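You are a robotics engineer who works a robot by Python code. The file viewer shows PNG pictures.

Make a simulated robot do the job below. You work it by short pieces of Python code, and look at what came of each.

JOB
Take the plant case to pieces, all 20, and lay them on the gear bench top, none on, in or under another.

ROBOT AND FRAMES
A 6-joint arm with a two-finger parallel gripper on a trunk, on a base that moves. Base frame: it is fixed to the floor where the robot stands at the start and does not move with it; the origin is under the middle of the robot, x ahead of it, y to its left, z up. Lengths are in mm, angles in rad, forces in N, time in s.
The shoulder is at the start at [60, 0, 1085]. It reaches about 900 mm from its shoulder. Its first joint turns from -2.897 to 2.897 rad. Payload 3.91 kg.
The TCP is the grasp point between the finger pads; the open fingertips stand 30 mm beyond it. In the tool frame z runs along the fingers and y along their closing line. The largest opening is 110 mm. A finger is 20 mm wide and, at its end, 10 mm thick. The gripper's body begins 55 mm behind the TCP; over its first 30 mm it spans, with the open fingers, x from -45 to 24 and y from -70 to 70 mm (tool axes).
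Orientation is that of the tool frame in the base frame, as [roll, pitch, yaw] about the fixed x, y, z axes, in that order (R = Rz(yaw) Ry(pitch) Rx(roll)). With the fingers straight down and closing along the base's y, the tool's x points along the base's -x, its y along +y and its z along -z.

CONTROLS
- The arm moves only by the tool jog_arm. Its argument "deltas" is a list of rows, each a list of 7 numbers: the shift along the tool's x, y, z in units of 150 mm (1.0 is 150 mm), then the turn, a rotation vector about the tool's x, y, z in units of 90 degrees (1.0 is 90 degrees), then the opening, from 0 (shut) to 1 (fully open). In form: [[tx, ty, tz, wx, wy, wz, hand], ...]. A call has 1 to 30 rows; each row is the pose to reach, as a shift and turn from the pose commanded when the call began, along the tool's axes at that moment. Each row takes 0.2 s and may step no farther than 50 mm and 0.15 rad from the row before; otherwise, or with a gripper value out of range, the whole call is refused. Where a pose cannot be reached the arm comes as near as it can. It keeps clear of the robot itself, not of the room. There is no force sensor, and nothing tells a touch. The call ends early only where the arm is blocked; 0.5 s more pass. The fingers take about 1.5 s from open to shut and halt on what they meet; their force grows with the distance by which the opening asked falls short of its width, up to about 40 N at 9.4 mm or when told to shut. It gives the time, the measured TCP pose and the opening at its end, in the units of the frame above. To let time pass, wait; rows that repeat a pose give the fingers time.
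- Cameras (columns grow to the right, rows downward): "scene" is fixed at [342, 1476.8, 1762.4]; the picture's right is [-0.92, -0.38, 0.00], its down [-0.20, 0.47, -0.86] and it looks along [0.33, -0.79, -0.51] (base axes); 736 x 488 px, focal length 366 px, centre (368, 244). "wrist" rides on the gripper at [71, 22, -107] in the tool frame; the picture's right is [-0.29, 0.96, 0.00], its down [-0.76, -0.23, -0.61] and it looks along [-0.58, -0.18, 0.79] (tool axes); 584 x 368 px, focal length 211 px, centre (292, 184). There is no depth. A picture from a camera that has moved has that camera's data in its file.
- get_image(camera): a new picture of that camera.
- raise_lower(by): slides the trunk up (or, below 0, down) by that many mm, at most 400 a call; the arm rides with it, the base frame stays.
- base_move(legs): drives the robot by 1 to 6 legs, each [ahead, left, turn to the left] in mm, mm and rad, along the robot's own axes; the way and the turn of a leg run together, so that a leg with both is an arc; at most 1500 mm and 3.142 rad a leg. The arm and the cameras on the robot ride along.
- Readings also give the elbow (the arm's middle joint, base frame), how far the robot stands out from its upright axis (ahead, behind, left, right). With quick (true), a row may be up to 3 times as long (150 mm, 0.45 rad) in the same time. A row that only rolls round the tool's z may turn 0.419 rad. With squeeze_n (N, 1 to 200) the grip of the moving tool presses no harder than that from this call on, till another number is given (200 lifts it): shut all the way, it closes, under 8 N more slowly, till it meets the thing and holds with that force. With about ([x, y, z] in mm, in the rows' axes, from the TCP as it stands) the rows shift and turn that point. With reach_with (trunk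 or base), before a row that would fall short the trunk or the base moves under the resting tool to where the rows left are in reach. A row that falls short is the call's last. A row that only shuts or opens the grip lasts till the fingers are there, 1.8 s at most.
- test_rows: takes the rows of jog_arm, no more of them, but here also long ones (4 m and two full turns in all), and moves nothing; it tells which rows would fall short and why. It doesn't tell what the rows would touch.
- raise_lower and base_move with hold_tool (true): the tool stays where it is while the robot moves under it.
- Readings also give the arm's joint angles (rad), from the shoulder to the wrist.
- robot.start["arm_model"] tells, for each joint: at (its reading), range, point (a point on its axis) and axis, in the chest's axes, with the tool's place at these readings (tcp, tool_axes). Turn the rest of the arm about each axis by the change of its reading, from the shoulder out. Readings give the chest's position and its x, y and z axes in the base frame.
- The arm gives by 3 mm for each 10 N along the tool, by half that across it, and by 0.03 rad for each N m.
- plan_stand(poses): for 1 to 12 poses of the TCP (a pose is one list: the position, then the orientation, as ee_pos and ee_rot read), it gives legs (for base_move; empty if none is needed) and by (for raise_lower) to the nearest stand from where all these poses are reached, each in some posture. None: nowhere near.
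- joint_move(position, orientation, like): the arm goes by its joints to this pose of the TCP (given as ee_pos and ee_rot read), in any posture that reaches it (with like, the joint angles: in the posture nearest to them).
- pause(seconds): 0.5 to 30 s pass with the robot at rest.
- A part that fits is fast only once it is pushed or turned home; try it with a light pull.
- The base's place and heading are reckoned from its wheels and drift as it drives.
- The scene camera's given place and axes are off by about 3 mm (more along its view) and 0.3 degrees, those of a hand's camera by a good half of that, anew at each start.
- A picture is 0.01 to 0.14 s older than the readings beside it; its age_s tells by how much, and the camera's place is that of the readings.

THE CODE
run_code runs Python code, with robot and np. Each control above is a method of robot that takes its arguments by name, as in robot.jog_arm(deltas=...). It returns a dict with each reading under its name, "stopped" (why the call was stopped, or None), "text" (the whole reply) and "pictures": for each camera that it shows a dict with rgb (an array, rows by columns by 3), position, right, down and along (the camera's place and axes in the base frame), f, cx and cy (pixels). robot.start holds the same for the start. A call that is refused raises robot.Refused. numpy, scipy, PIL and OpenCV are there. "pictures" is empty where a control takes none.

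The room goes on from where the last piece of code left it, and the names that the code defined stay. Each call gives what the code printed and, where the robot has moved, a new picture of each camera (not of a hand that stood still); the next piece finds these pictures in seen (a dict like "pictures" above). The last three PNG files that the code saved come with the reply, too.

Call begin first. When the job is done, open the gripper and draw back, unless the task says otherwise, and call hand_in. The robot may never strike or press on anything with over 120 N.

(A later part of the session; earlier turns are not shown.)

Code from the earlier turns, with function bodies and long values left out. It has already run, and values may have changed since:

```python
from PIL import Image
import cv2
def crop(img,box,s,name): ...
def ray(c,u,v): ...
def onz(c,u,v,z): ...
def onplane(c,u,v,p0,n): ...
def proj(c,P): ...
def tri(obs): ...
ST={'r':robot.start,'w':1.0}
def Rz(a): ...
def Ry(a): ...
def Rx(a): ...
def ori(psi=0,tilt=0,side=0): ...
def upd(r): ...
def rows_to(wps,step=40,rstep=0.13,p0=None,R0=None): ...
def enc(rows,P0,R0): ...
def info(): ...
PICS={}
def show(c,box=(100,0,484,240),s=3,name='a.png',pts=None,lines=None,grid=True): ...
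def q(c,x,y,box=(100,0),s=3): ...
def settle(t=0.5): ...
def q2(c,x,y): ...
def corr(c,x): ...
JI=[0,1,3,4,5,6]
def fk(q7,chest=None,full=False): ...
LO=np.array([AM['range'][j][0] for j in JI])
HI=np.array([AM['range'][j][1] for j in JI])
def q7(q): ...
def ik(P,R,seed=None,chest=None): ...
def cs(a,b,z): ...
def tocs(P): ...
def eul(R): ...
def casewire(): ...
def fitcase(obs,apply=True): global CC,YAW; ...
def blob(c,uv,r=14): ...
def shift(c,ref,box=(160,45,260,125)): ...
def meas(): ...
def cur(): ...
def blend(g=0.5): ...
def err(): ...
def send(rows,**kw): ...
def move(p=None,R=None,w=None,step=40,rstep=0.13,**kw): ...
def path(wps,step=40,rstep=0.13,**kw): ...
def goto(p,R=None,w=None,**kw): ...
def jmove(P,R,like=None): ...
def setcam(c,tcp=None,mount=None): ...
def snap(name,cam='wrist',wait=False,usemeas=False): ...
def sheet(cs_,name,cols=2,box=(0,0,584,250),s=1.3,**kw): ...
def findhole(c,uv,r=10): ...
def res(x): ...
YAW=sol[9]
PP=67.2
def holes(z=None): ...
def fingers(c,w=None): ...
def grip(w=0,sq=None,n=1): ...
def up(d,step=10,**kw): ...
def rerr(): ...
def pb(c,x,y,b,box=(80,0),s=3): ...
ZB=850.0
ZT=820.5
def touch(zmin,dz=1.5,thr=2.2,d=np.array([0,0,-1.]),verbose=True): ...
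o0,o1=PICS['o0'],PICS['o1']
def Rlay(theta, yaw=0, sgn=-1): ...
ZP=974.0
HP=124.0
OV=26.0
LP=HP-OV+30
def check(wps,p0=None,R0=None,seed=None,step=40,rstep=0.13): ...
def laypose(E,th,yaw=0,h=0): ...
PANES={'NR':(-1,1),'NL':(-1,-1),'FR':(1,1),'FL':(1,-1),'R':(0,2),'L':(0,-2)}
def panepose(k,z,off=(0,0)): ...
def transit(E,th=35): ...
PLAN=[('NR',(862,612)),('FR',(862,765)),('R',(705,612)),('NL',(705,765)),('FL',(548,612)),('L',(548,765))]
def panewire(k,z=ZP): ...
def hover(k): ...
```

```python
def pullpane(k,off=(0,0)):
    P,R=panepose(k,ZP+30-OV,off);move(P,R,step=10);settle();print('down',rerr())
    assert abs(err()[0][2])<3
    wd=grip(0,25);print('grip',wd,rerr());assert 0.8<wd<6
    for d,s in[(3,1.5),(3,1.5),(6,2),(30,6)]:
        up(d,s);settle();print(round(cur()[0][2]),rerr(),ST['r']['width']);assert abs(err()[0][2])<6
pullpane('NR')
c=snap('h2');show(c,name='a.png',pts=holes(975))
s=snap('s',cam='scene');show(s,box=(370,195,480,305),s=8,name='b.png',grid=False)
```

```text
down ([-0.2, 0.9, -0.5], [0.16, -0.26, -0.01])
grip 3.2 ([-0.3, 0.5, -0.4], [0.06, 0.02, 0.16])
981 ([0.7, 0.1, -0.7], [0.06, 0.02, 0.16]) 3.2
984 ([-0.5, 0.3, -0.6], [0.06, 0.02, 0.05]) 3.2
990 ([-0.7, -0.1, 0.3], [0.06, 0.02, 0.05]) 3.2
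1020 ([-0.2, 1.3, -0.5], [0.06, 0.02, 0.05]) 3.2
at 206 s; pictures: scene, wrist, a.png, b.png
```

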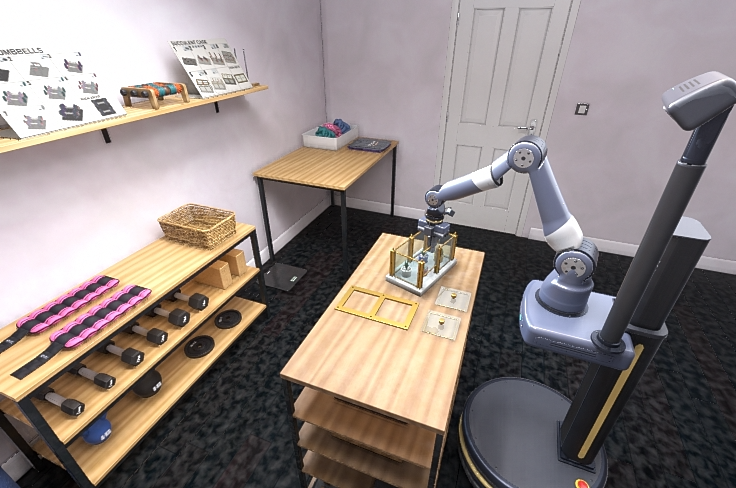

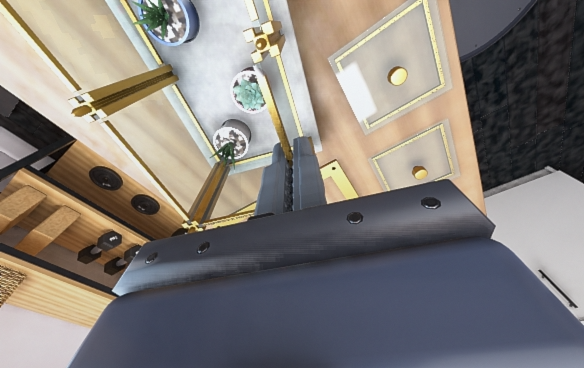

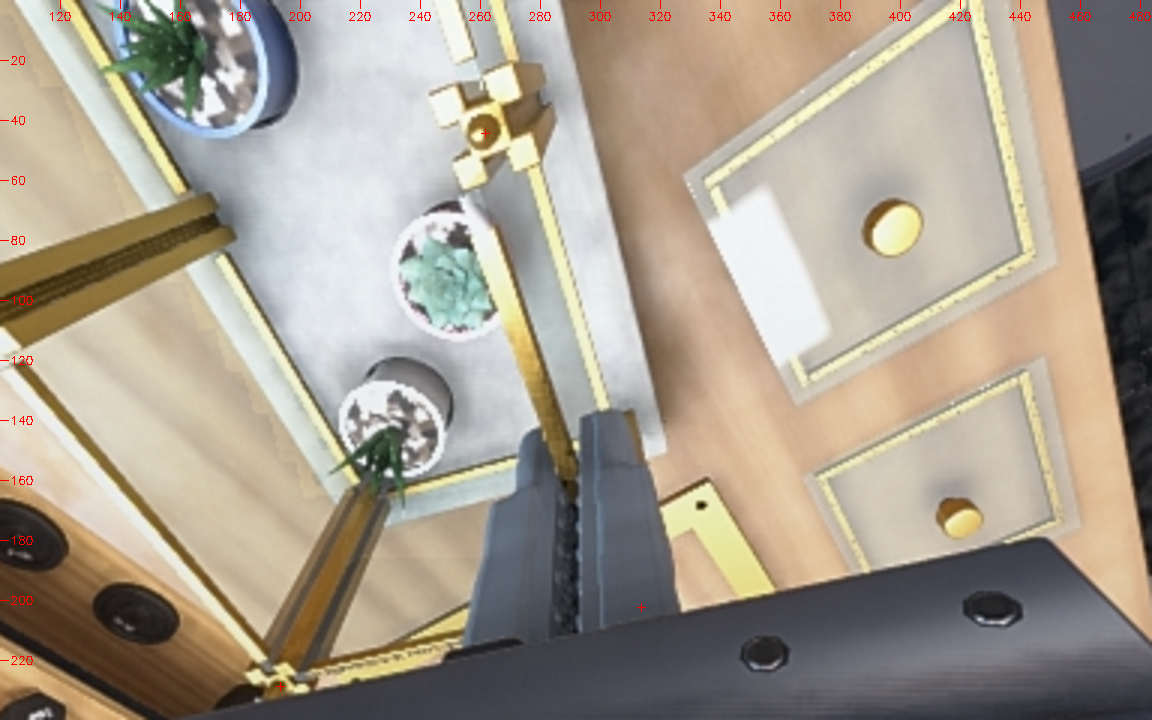

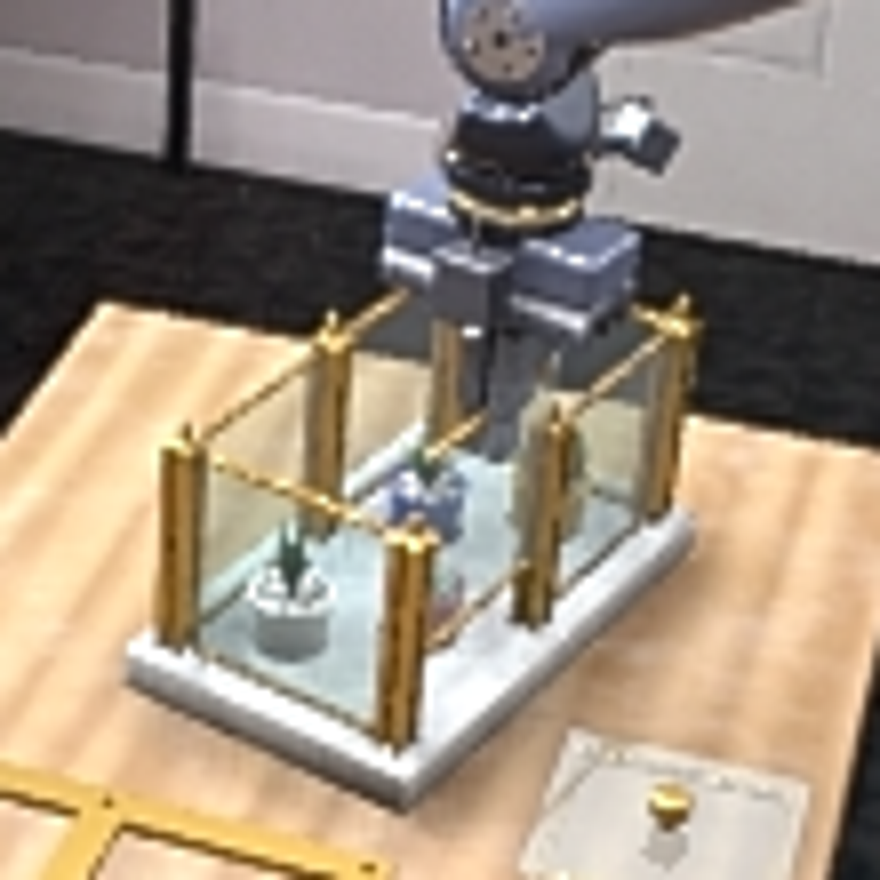

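```python
def intool(c,u,v,y=2.0):
    P,R=c['tcp'];return R.T@(onplane(c,u,v,P+R[:,1]*y,R[:,1])-P)
c=PICS['h2']
print(intool(*q(c,538,167)),intool(*q(c,611,408)),intool(*q(c,528,167)),intool(*q(c,497,228)))
def carry(E):
    P,R=cur();move([P[0],P[1],1100],step=12);move([P[0],P[1],1135],step=18);settle();print('out',rerr(),ST['r']['width'])
    W=transit(E);path(W[:3],step=30,rstep=0.09);goto(*W[3],step=15);print('pre',rerr());info()
E=(860,612);carry(E)
c=snap('l0');show(c,name='a.png',box=(0,0,584,368),s=2)
s=snap('s',cam='scene');show(s,box=(280,240,460,380),s=6,name='b.png',grid=False)
```

```text
[ 52.1    2.   117.88] [-34.77   2.   126.81] [55.5   2.   88.02] [55.52  2.    8.28]
out ([0.3, 0.4, -1.7], [0.06, 0.02, 0.05]) 3.2
pre ([-0.3, 0.3, 0.5], [-0.04, -0.06, -0.08])
t 217.5 pos [755.9, 612.5, 908.3] rot [-2.18, -0.001, -1.573] w 3.2 q [-0.527, 1.237, 0.0, 1.077, -1.714, 0.431, 0.478]
at 218 s; pictures: scene, wrist, a.png, b.png
```

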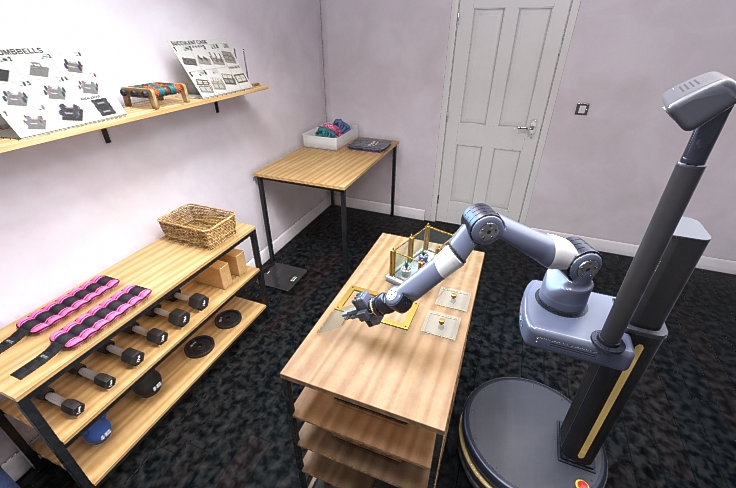

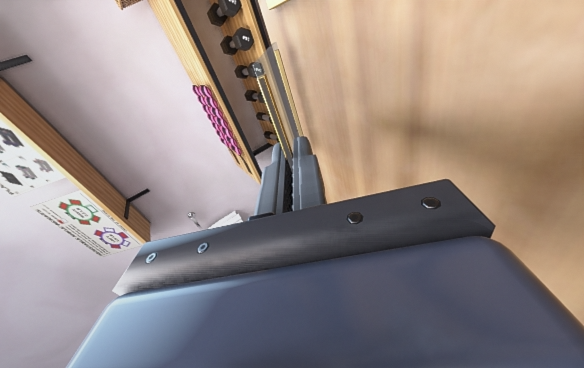

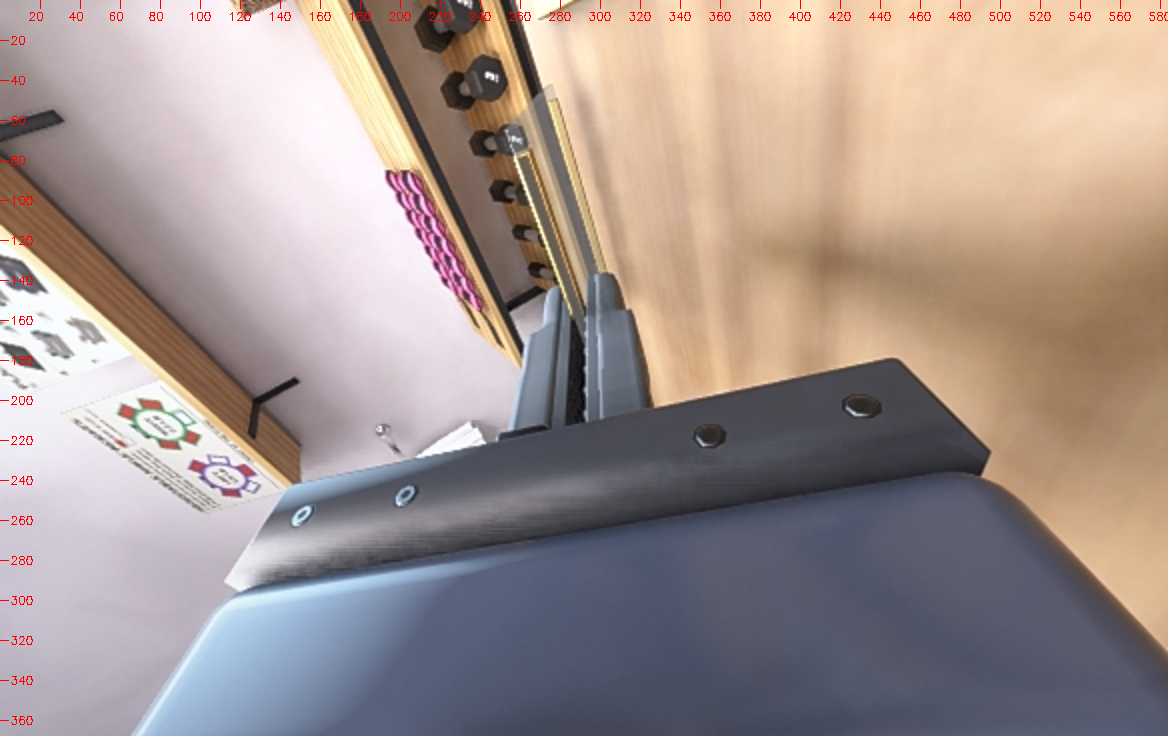

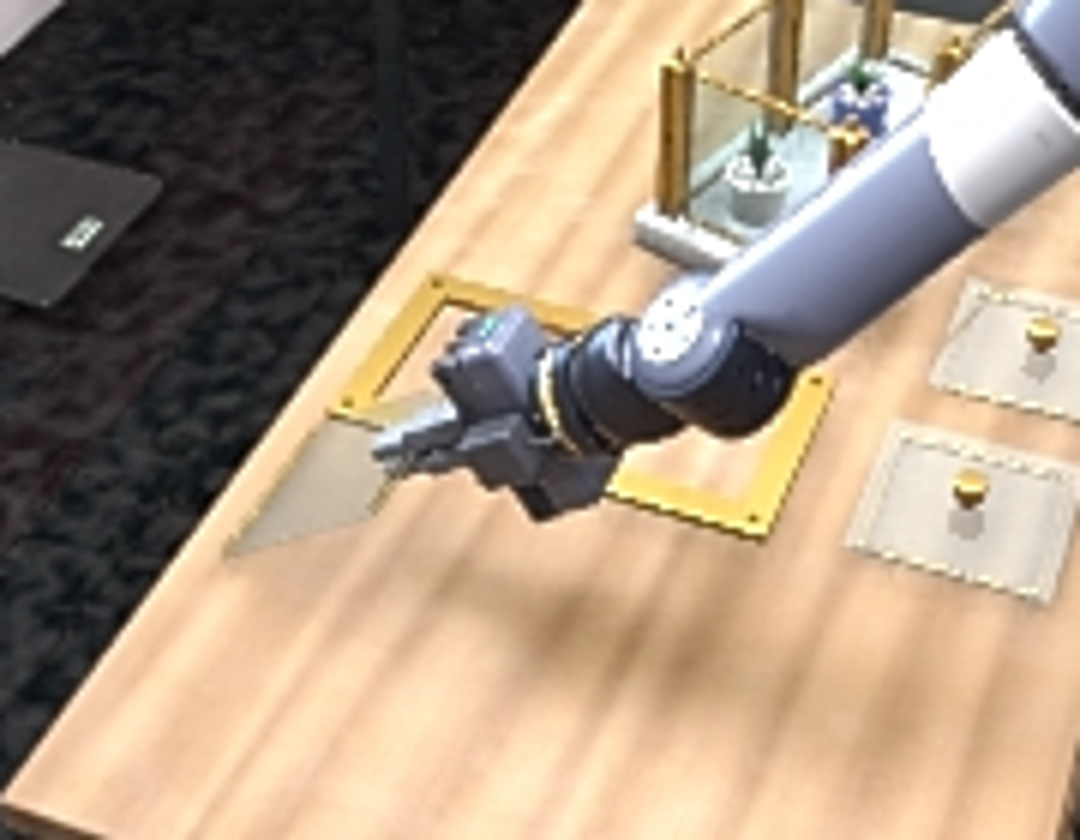

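```python
def lower(E):
    P,R=laypose(E,35,0,0);move(P,R,step=3);settle();print('edge down',rerr())
    ws=np.linspace(8,110,16)
    send([(P,R,w/110) for w in ws],squeeze_n=200);settle();print('open',rerr(),ST['r']['width'])
lower(E)
c=snap('l1');show(c,name='a.png',box=(150,0,500,240),s=3)
s=snap('s',cam='scene');show(s,box=(300,270,420,360),s=9,name='b.png',grid=False)
```

```text
edge down ([1.0, -0.2, 0.8], [-0.06, -0.1, -0.13])
open ([-0.4, -0.7, 0.5], [-0.29, 0.08, 0.39]) 110.1
at 226 s; pictures: scene, wrist, a.png, b.png
```

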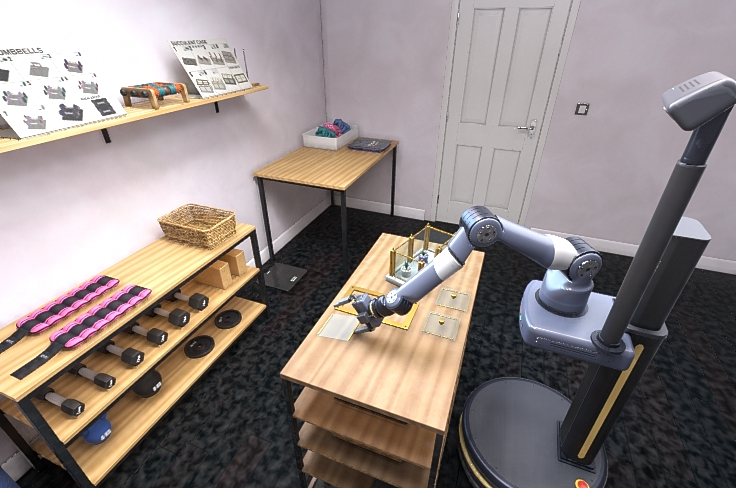

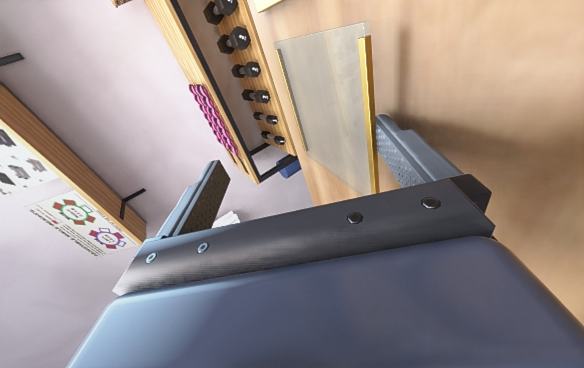

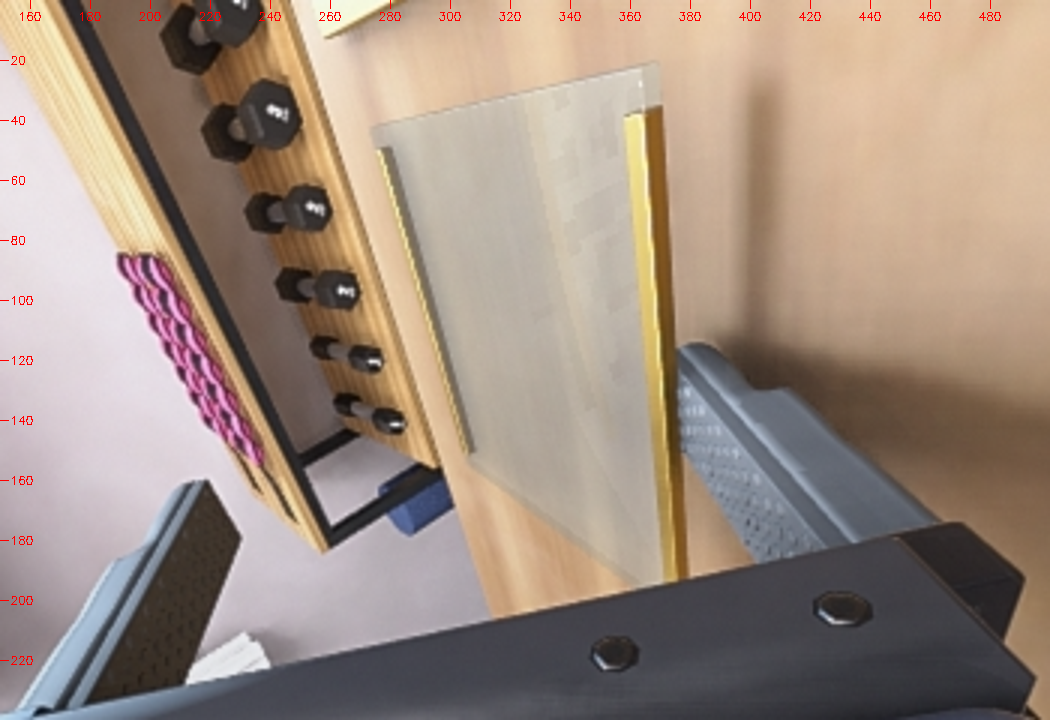

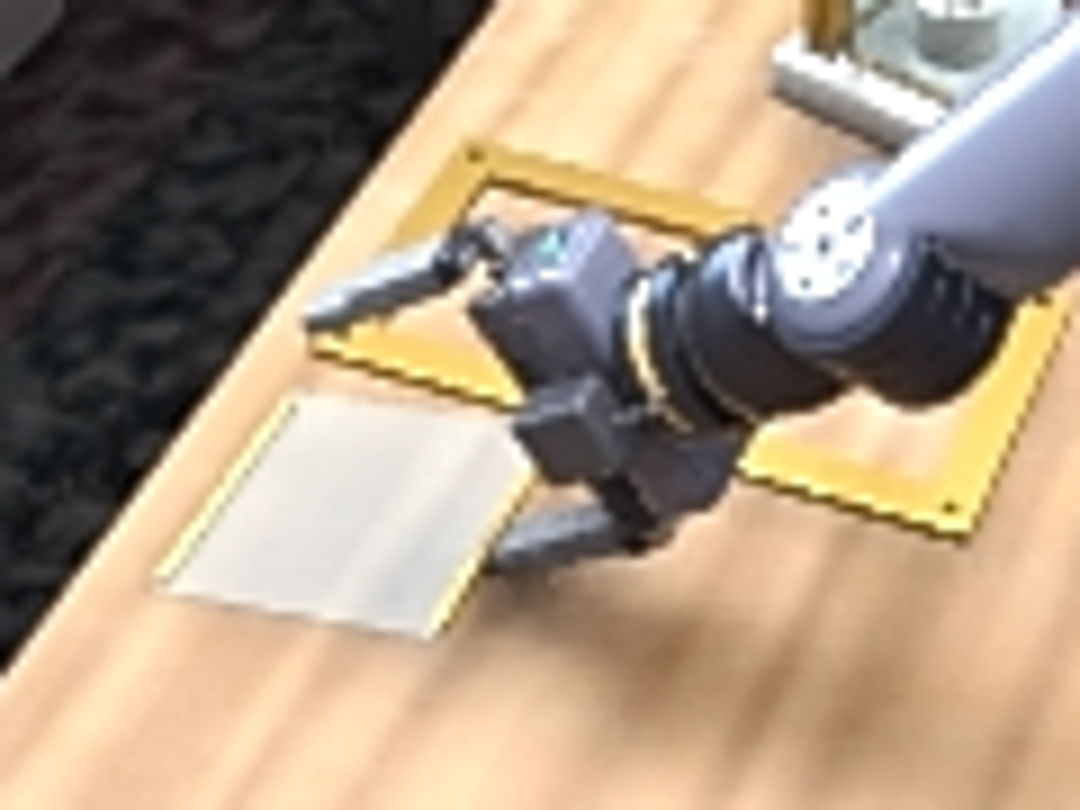

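```python
def tippose(xt,y,th,clear=2.0):
    R=Rlay(th,0,1);T=np.array([xt,y,ZT+clear+10*np.cos(np.radians(th))])
    return T-R[:,2]*30-R[:,1]*55,R
def slipwps(E,th2=52):
    P,R=laypose(E,35,0,0);T=P+R[:,2]*30+R[:,1]*55
    W=[tippose(T[0],E[1],35)]
    for f in np.linspace(0,1,7)[1:]: W.append(tippose(T[0]-3*f,E[1],35+(th2-35)*f))
    for d in(6,9,12,15,18,22,28): W.append(tippose(T[0]-d,E[1],th2))
    return W
def slip(E,th2=52):
    W=slipwps(E,th2);ck=check(W);assert ck['maxerr']<0.5,ck
    path(W[:7]);settle();print('steep',rerr());c=snap('l2')
    path(W[7:]);settle();c=snap('l3')
    P,R=cur();move(P+[-15,0,50],step=20)
slip(E)
sheet([PICS['l2'],PICS['l3']],'a.png',box=(230,0,450,220),s=3)
settle();c=snap('l4')
s=snap('s',cam='scene');show(s,box=(300,270,420,360),s=9,name='b.png',grid=False)
```

```text
steep ([-0.2, 0.9, -0.2], [0.17, 0.21, 0.28])
at 233 s; pictures: scene, wrist, t.png, a.png, b.png
```

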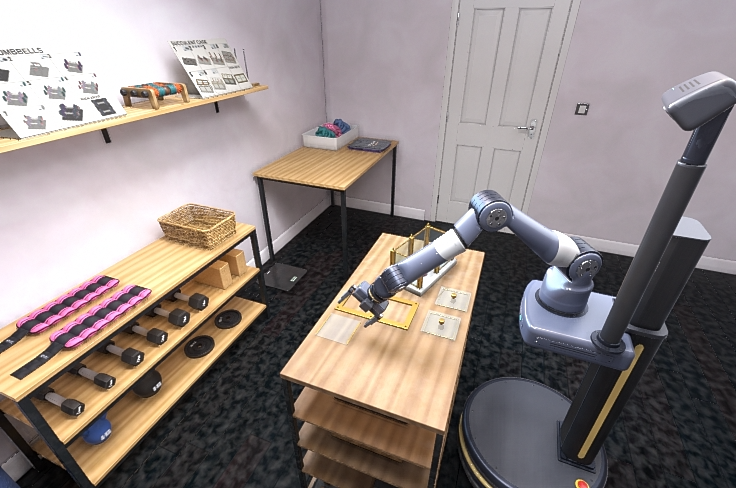

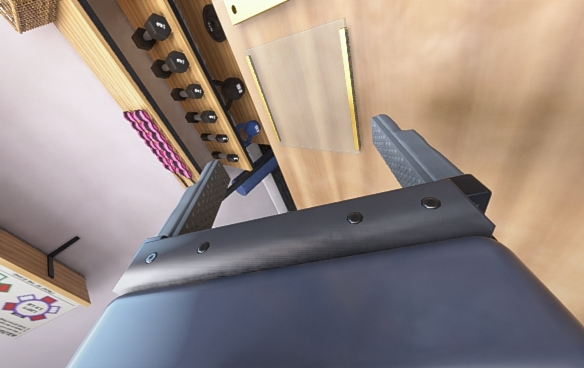

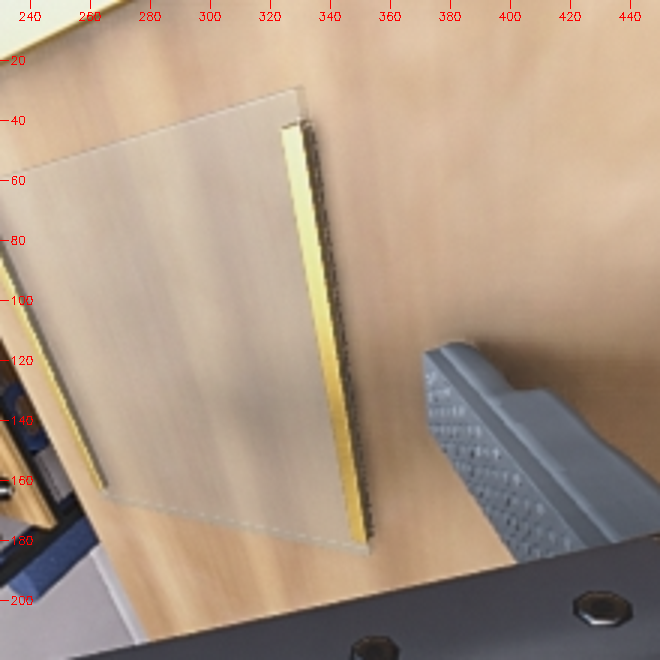

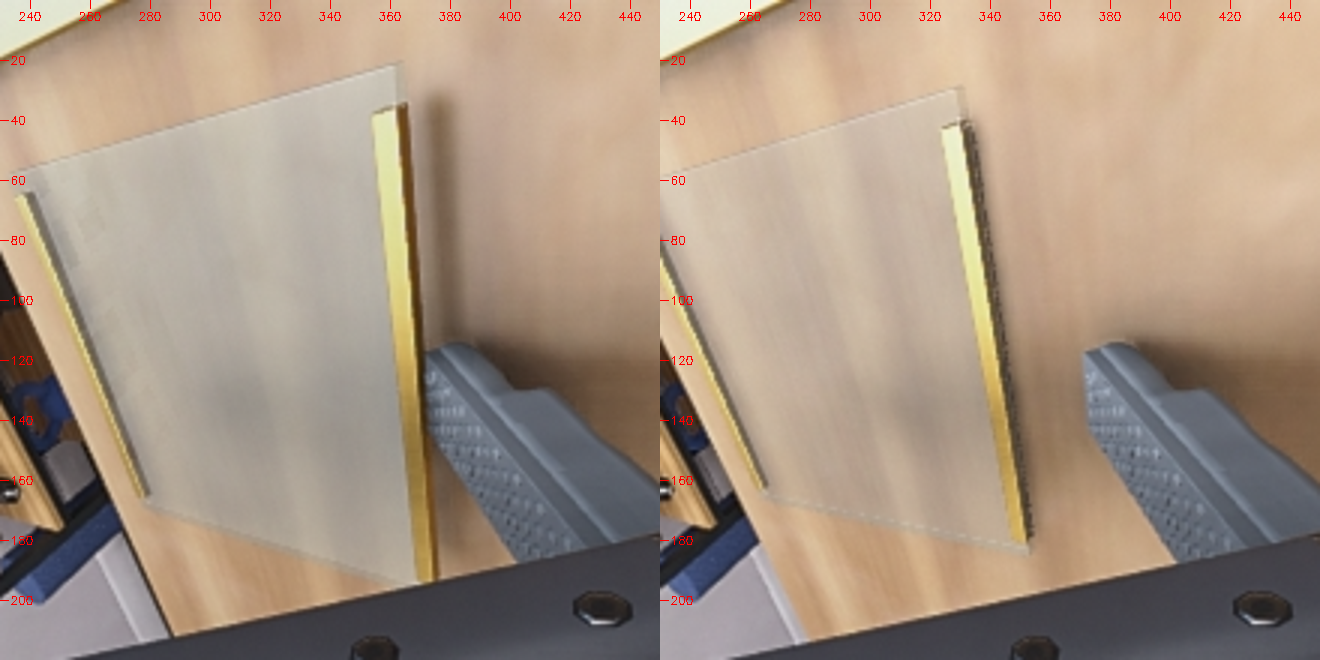

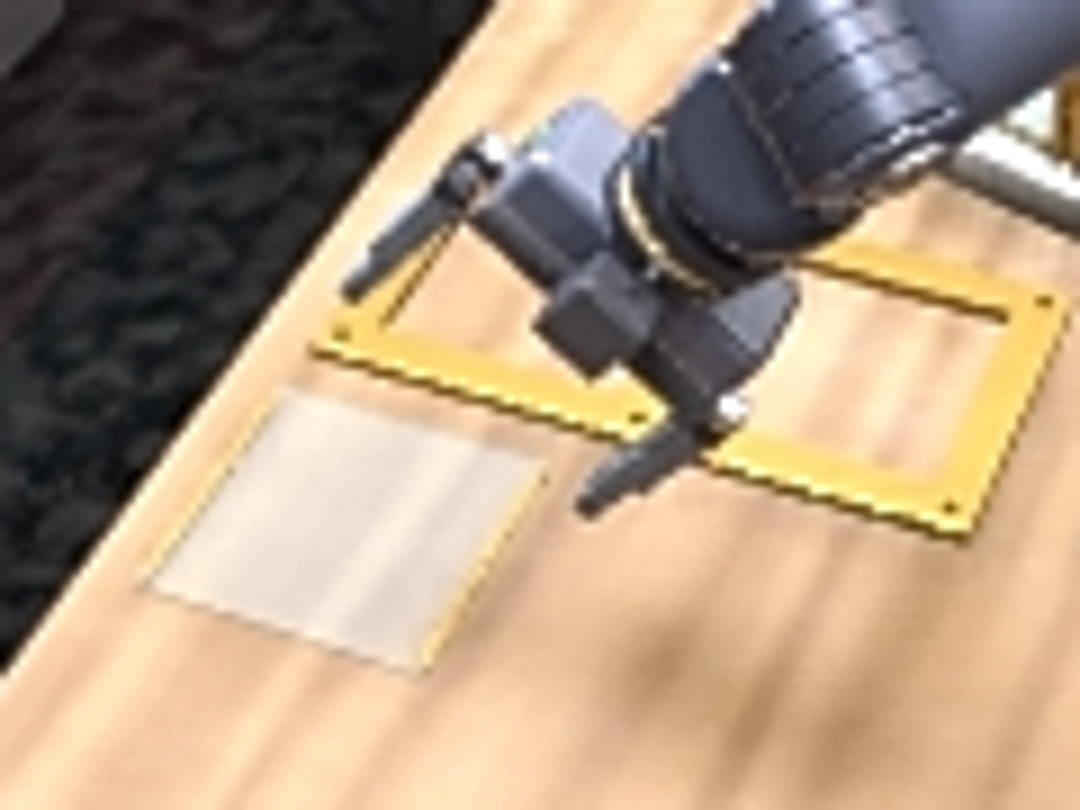

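```python
import inspect
def render(c,box=(100,0,484,240),s=3,pts=None,lines=None,grid=True):
    img=np.array(Image.fromarray(c['rgb']).crop(box).resize((int((box[2]-box[0])*s),int((box[3]-box[1])*s)),Image.BICUBIC))
    img=np.ascontiguousarray(img)
    T=lambda uv:(int(round(np.clip((uv[0]-box[0])*s,-1e5,1e5))),int(round(np.clip((uv[1]-box[1])*s,-1e5,1e5))))
    if grid:
        g=20 if s<6 else 10
        for u in range((box[0]//g+1)*g,box[2],g):
            x=T((u,0))[0];cv2.line(img,(x,0),(x,8),(255,0,0),1);cv2.putText(img,str(u),(x-12,20),0,0.38,(255,0,0),1)
        for v in range((box[1]//g+1)*g,box[3],g):
            y=T((0,v))[1];cv2.line(img,(0,y),(8,y),(255,0,0),1);cv2.putText(img,str(v),(10,y+4),0,0.38,(255,0,0),1)
    for P in (pts if pts is not None else []): cv2.drawMarker(img,T(proj(c,P)),(255,0,0),cv2.MARKER_CROSS,9,1)
    for L in (lines or []):
        for a,b in zip(L[:-1],L[1:]):
            if (np.array(a)-c['position'])@c['along']>5 and (np.array(b)-c['position'])@c['along']>5: cv2.line(img,T(proj(c,a)),T(proj(c,b)),(0,200,255),1,cv2.LINE_AA)
    return img
def show(c,box=(100,0,484,240),s=3,name='a.png',**kw): Image.fromarray(render(c,box,s,**kw)).save(name)
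def sheet(cs_,name,cols=2,box=(0,0,584,250),s=1.3,**kw):
    ims=[render(c,box,s,**kw) for c in cs_]
    while len(ims)%cols: ims.append(ims[0]*0)
    Image.fromarray(np.vstack([np.hstack(ims[i:i+cols]) for i in range(0,len(ims),cols)])).save(name)
c=PICS['l4']
print([onz(c,*uv,ZT+4) for uv in[(345,17),(359,153),(280,145),(247,49)]],[onz(c,*uv,ZT) for uv in[(240,50),(270,145)]],onz(c,233,25,ZT+7))
def back(k):
    P,R=cur()
    W=[(np.array([min(P[0],600)-10,min(P[1],640),1030.]),Rlay(60,0,1)),(np.array([545,450,1090.]),ori(90))]
    ck=check(W+[panepose(k,1060)]);assert ck['maxerr']<0.5,ck
    path(W,step=40,rstep=0.1)
back('FR');c=hover('FR');info()
```

```text
[array([743.17, 548.75, 824.5 ]), array([745.92, 670.12, 824.5 ]), array([867.11, 670.78, 824.5 ]), array([862.09, 547.9 , 824.5 ])] [array([879.1, 546.8, 820.5]), array([894.68, 675.66, 820.5 ])] [866.35 524.16 827.5 ]
t 240.9 pos [705.9, 202.2, 1017.4] rot [3.138, 0.004, -1.864] w 25.6 q [0.209, 1.045, 0.0, 0.782, 0.003, 1.316, -1.491]
at 241 s; pictures: scene, wrist, a.png
```

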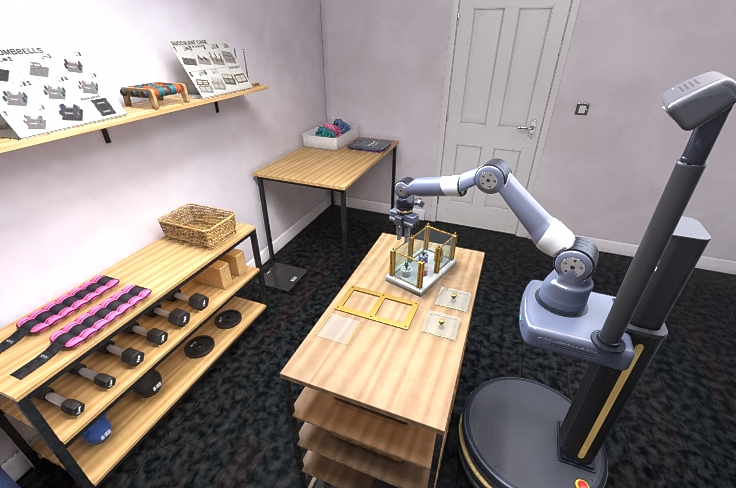

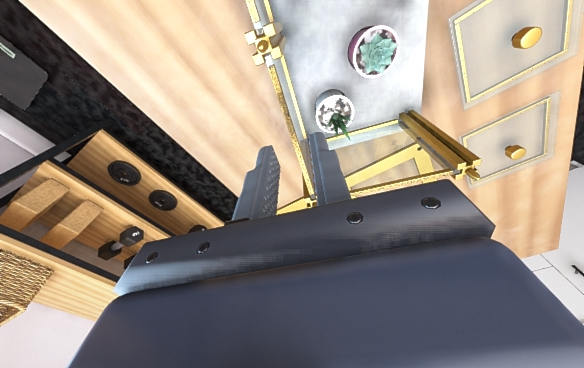

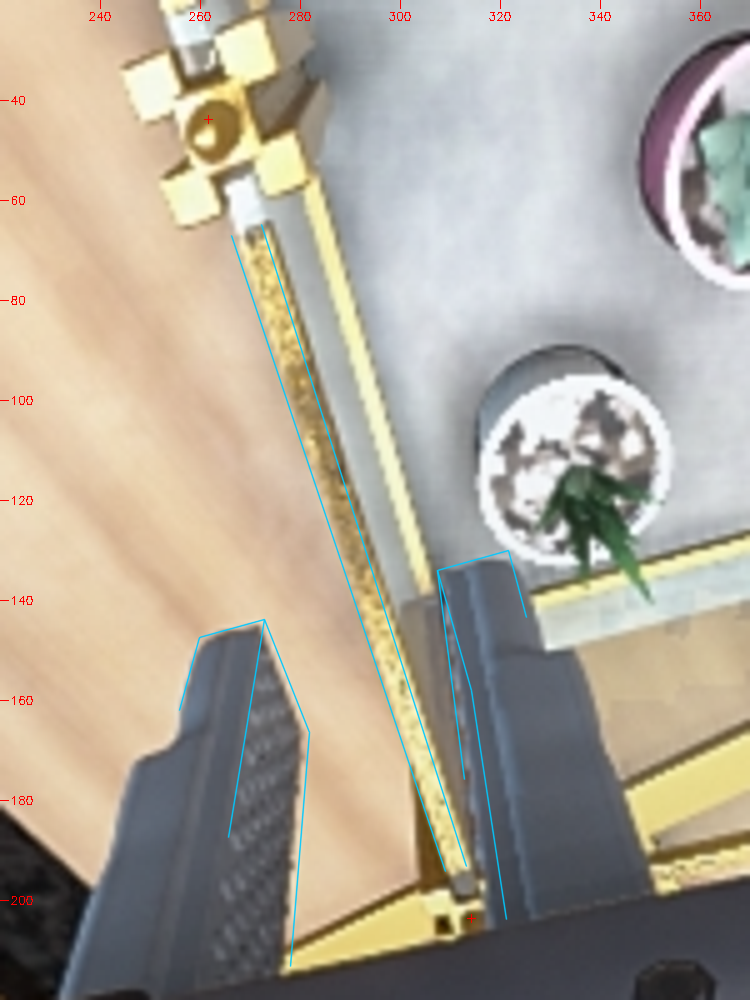

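```python
E=(853,764)
P,R=laypose(E,35);sd,e=ik(P,R,[-0.73,1.48,0,0.51,-1.11,0.66,-0.09])
for th2 in(52,48,45,42):
    ck=check(slipwps(E,th2),P,R,sd);print(th2,ck)
    if ck['maxerr']<0.1 and ck['margin'][2]>0.2: break
pullpane('FR',(-0.5,0));carry(E);lower(E)
c=snap('l1');show(c,name='a.png',box=(150,0,500,240),s=3)
```

```text
52 {'maxerr': np.float64(0.0), 'maxstep': 0.12, 'margin': array([2.12, 0.44, 0.11, 1.7 , 1.11, 2.34]), 'q6min': 0.64, 'end': array([-0.71,  1.5 ,  0.  ,  0.4 , -0.59,  0.8 , -0.54])}
48 {'maxerr': np.float64(0.0), 'maxstep': 0.09, 'margin': array([2.12, 0.51, 0.27, 1.7 , 1.22, 2.48]), 'q6min': 0.64, 'end': array([-0.72,  1.47,  0.  ,  0.49, -0.73,  0.73, -0.41])}
down ([0.6, 0.8, 1.6], [0.06, -0.41, 0.1])
grip 3.3 ([0.8, 0.2, 1.6], [0.1, -0.07, 0.22])
981 ([0.9, -0.0, -1.1], [-0.01, -0.03, 0.22]) 3.3
984 ([0.1, 0.2, -0.2], [-0.01, -0.03, 0.22]) 3.3
990 ([-0.2, -0.9, 0.3], [-0.01, -0.03, 0.22]) 3.3
1020 ([0.1, -1.1, 0.0], [-0.01, -0.03, 0.22]) 3.3
out ([0.3, -1.4, 0.1], [-0.01, -0.03, 0.22]) 3.3
pre ([-0.2, -0.8, -0.1], [-0.04, -0.1, -0.01])
t 262.5 pos [749.0, 762.7, 907.4] rot [-2.179, -0.001, -1.571] w 3.3 q [-0.737, 1.447, 0.0, 0.588, -1.161, 0.641, -0.021]
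edge down ([0.3, -0.6, 0.8], [-0.0, -0.67, -0.13])
open ([-0.2, -1.0, 0.4], [-0.06, -0.1, -0.07]) 109.9
at 269 s; pictures: scene, wrist, a.png
```

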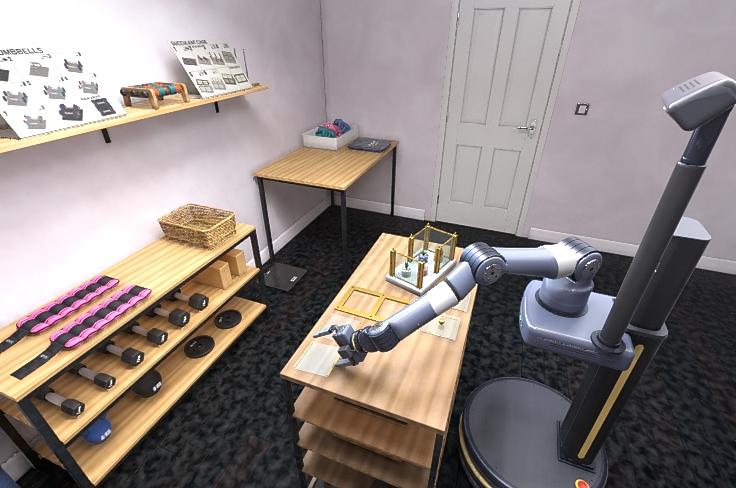

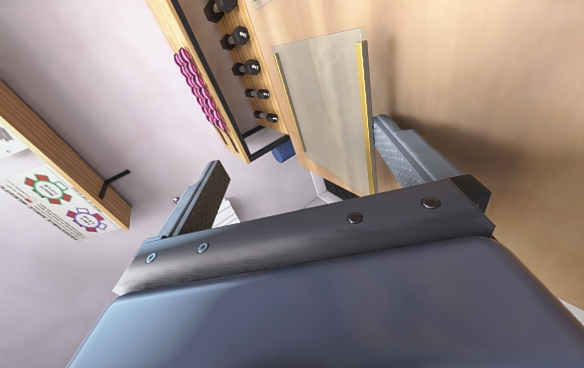

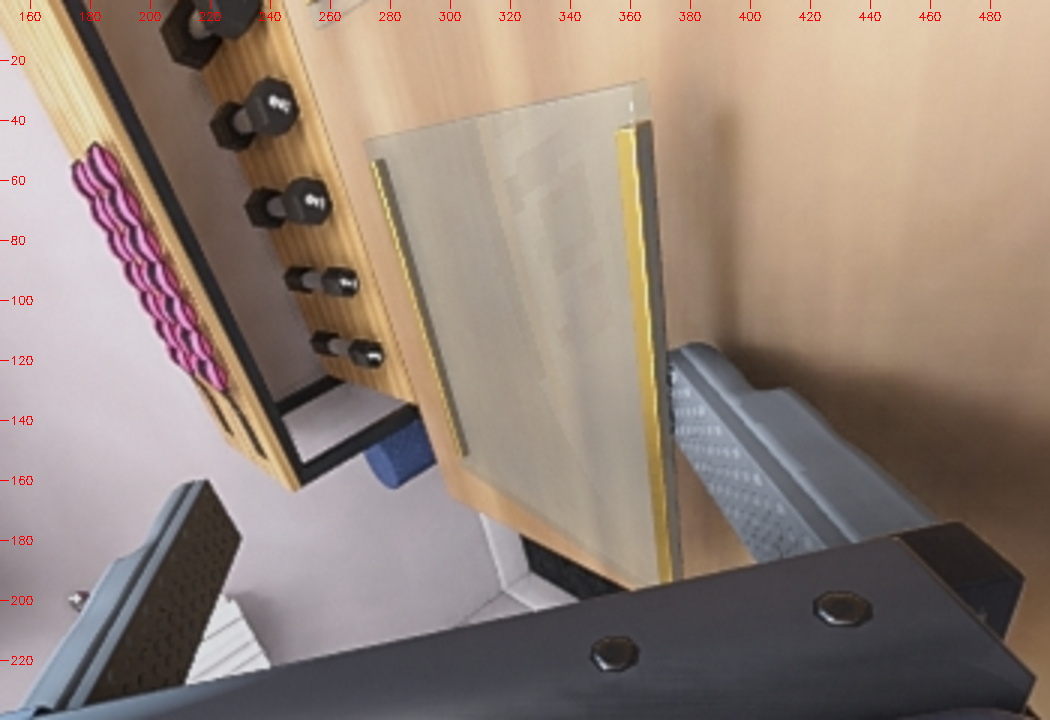

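```python
slip(E,48);settle();c=snap('l4');show(c,name='b.png',box=(150,0,500,240),s=3,lines=[[np.array([x,y,ZT+4]) for x,y in[(E[0]+5,E[1]-64),(E[0]+5,E[1]+60),(E[0]-119,E[1]+60),(E[0]-119,E[1]-64),(E[0]+5,E[1]-64)]]])
back('R');c=hover('R');info()
```

```text
steep ([1.0, 0.1, -1.3], [0.06, -0.03, -0.24])
t 284.1 pos [660.4, 285.4, 1018.0] rot [-3.139, 0.003, 2.845] w 25.7 q [0.077, 0.881, 0.0, 1.094, -0.002, 1.162, 0.216]
at 284 s; pictures: scene, wrist, b.png, a.png
```

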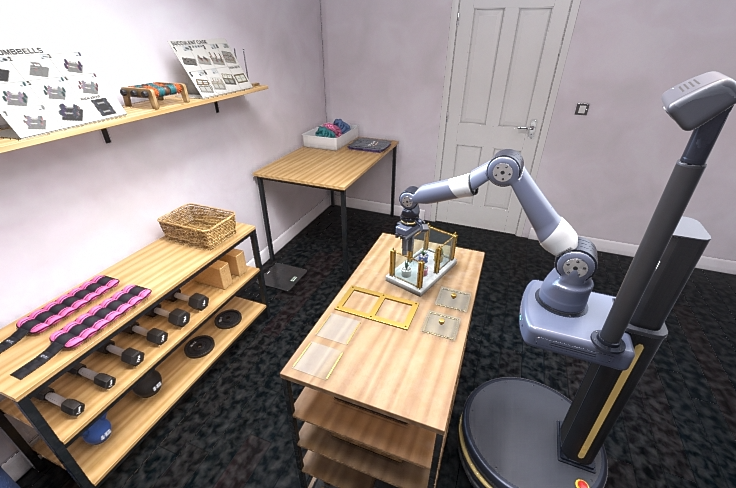

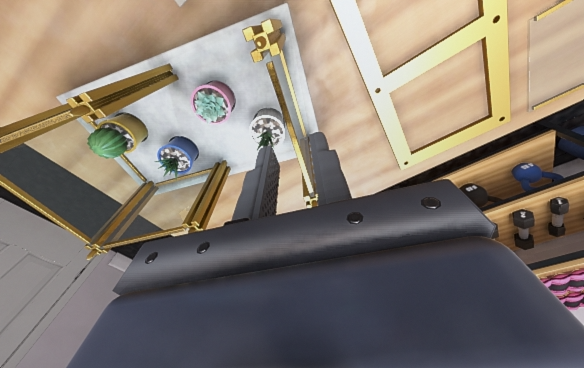

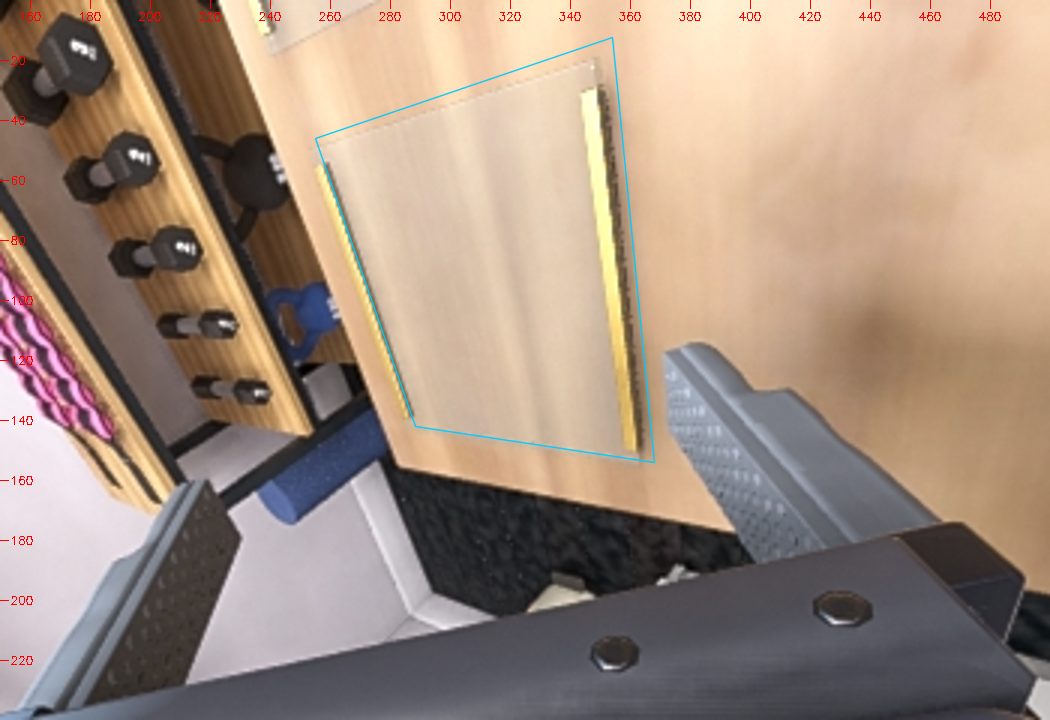

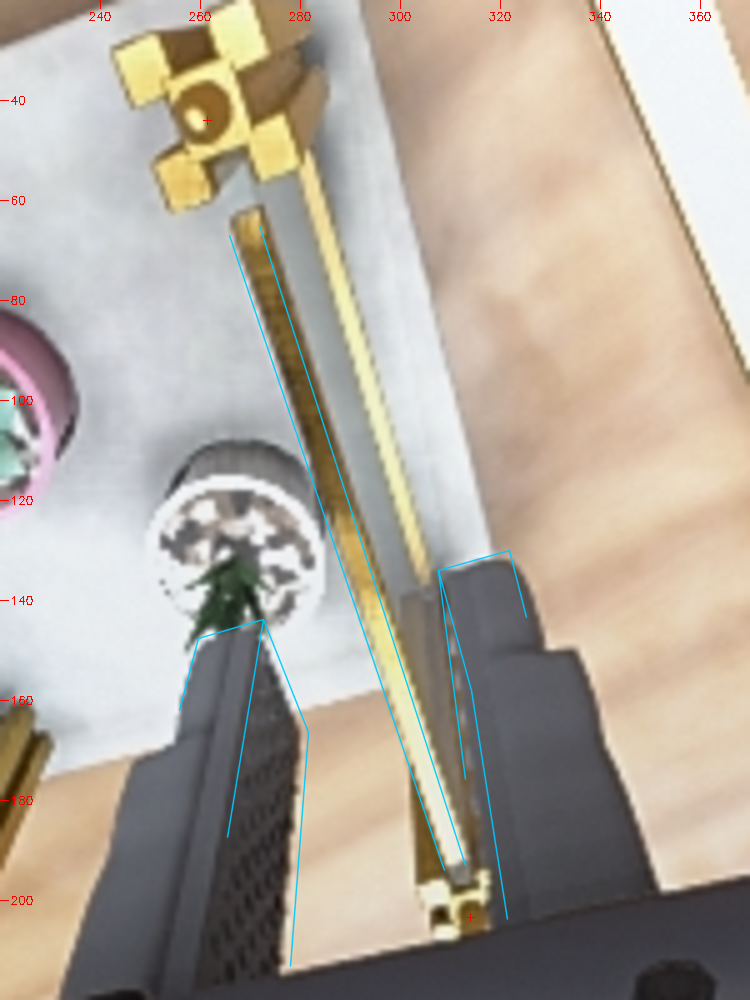

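```python
OV=31.0;LP=HP-OV+30;WO=104
def lower(E):
    P,R=laypose(E,35,0,0.5);move(P,R,step=3);settle();print('edge down',rerr())
    send([(P,R,w/110) for w in np.linspace(8,WO,16)],squeeze_n=200);settle();print('open',rerr(),ST['r']['width'])
def tippose(xt,y,th,clear=2.0):
    R=Rlay(th,0,1);T=np.array([xt,y,ZT+clear+10*np.cos(np.radians(th))])
    return T-R[:,2]*30-R[:,1]*WO/2,R
def slipwps(E,th2=52):
    P,R=laypose(E,35,0,0);T=P+R[:,2]*30+R[:,1]*WO/2
    W=[tippose(T[0],E[1],35)]
    for f in np.linspace(0,1,7)[1:]: W.append(tippose(T[0]-7*f,E[1],35+(th2-35)*f))
    for d in(10,13,16,19,22,26,32): W.append(tippose(T[0]-d,E[1],th2))
    return W
def rect(E): return [[np.array([x,y,ZT+4]) for x,y in[(E[0]+7,E[1]-62),(E[0]+7,E[1]+61),(E[0]-117,E[1]+61),(E[0]-117,E[1]-62),(E[0]+7,E[1]-62)]]]
def dopane(k,E,off=(0,0)):
    pullpane(k,off);carry(E);lower(E);snap('l1');slip(E);settle();snap('l4')
    sheet([PICS[n] for n in('l1','l2','l3','l4')],'b.png',box=(200,0,450,220),s=2.5,lines=rect(E))
dopane('R',(700,612),(0,0.3))
back('NL');c=hover('NL');info()
```

```text
down ([1.9, 0.2, -0.1], [0.21, 0.18, -0.15])
grip 3.6 ([1.7, 0.4, 0.2], [0.22, 0.41, -0.03])
976 ([1.9, 0.4, -0.5], [0.17, 0.43, -0.03]) 3.6
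979 ([0.9, -0.5, -0.6], [0.17, 0.43, -0.03]) 3.6
985 ([3.3, 0.1, -1.3], [0.17, 0.43, -0.03]) 3.6
1015 ([1.5, -0.1, -1.3], [0.17, 0.43, -0.03]) 3.6
out ([1.0, 0.5, 0.2], [0.2, 0.36, 0.02]) 3.6
pre ([1.1, -0.1, 0.7], [-0.15, 0.12, 0.1])
t 307.4 pos [602.1, 611.9, 905.7] rot [-2.185, -0.004, -1.568] w 3.6 q [-0.705, 1.054, 0.0, 1.595, -2.056, 0.641, 1.031]
edge down ([-0.1, -0.8, 0.1], [-0.11, -0.15, 0.1])
open ([-0.4, -0.7, 0.2], [0.11, 0.02, 0.16]) 103.8
steep ([0.2, 0.6, 1.0], [0.06, -0.08, 0.22])
t 330.1 pos [537.4, 112.6, 1018.0] rot [3.141, 0.001, -1.865] w 26.2 q [0.463, 0.712, 0.0, 1.408, 0.002, 1.021, -1.744]
at 330 s; pictures: scene, wrist, b.png, a.png
```

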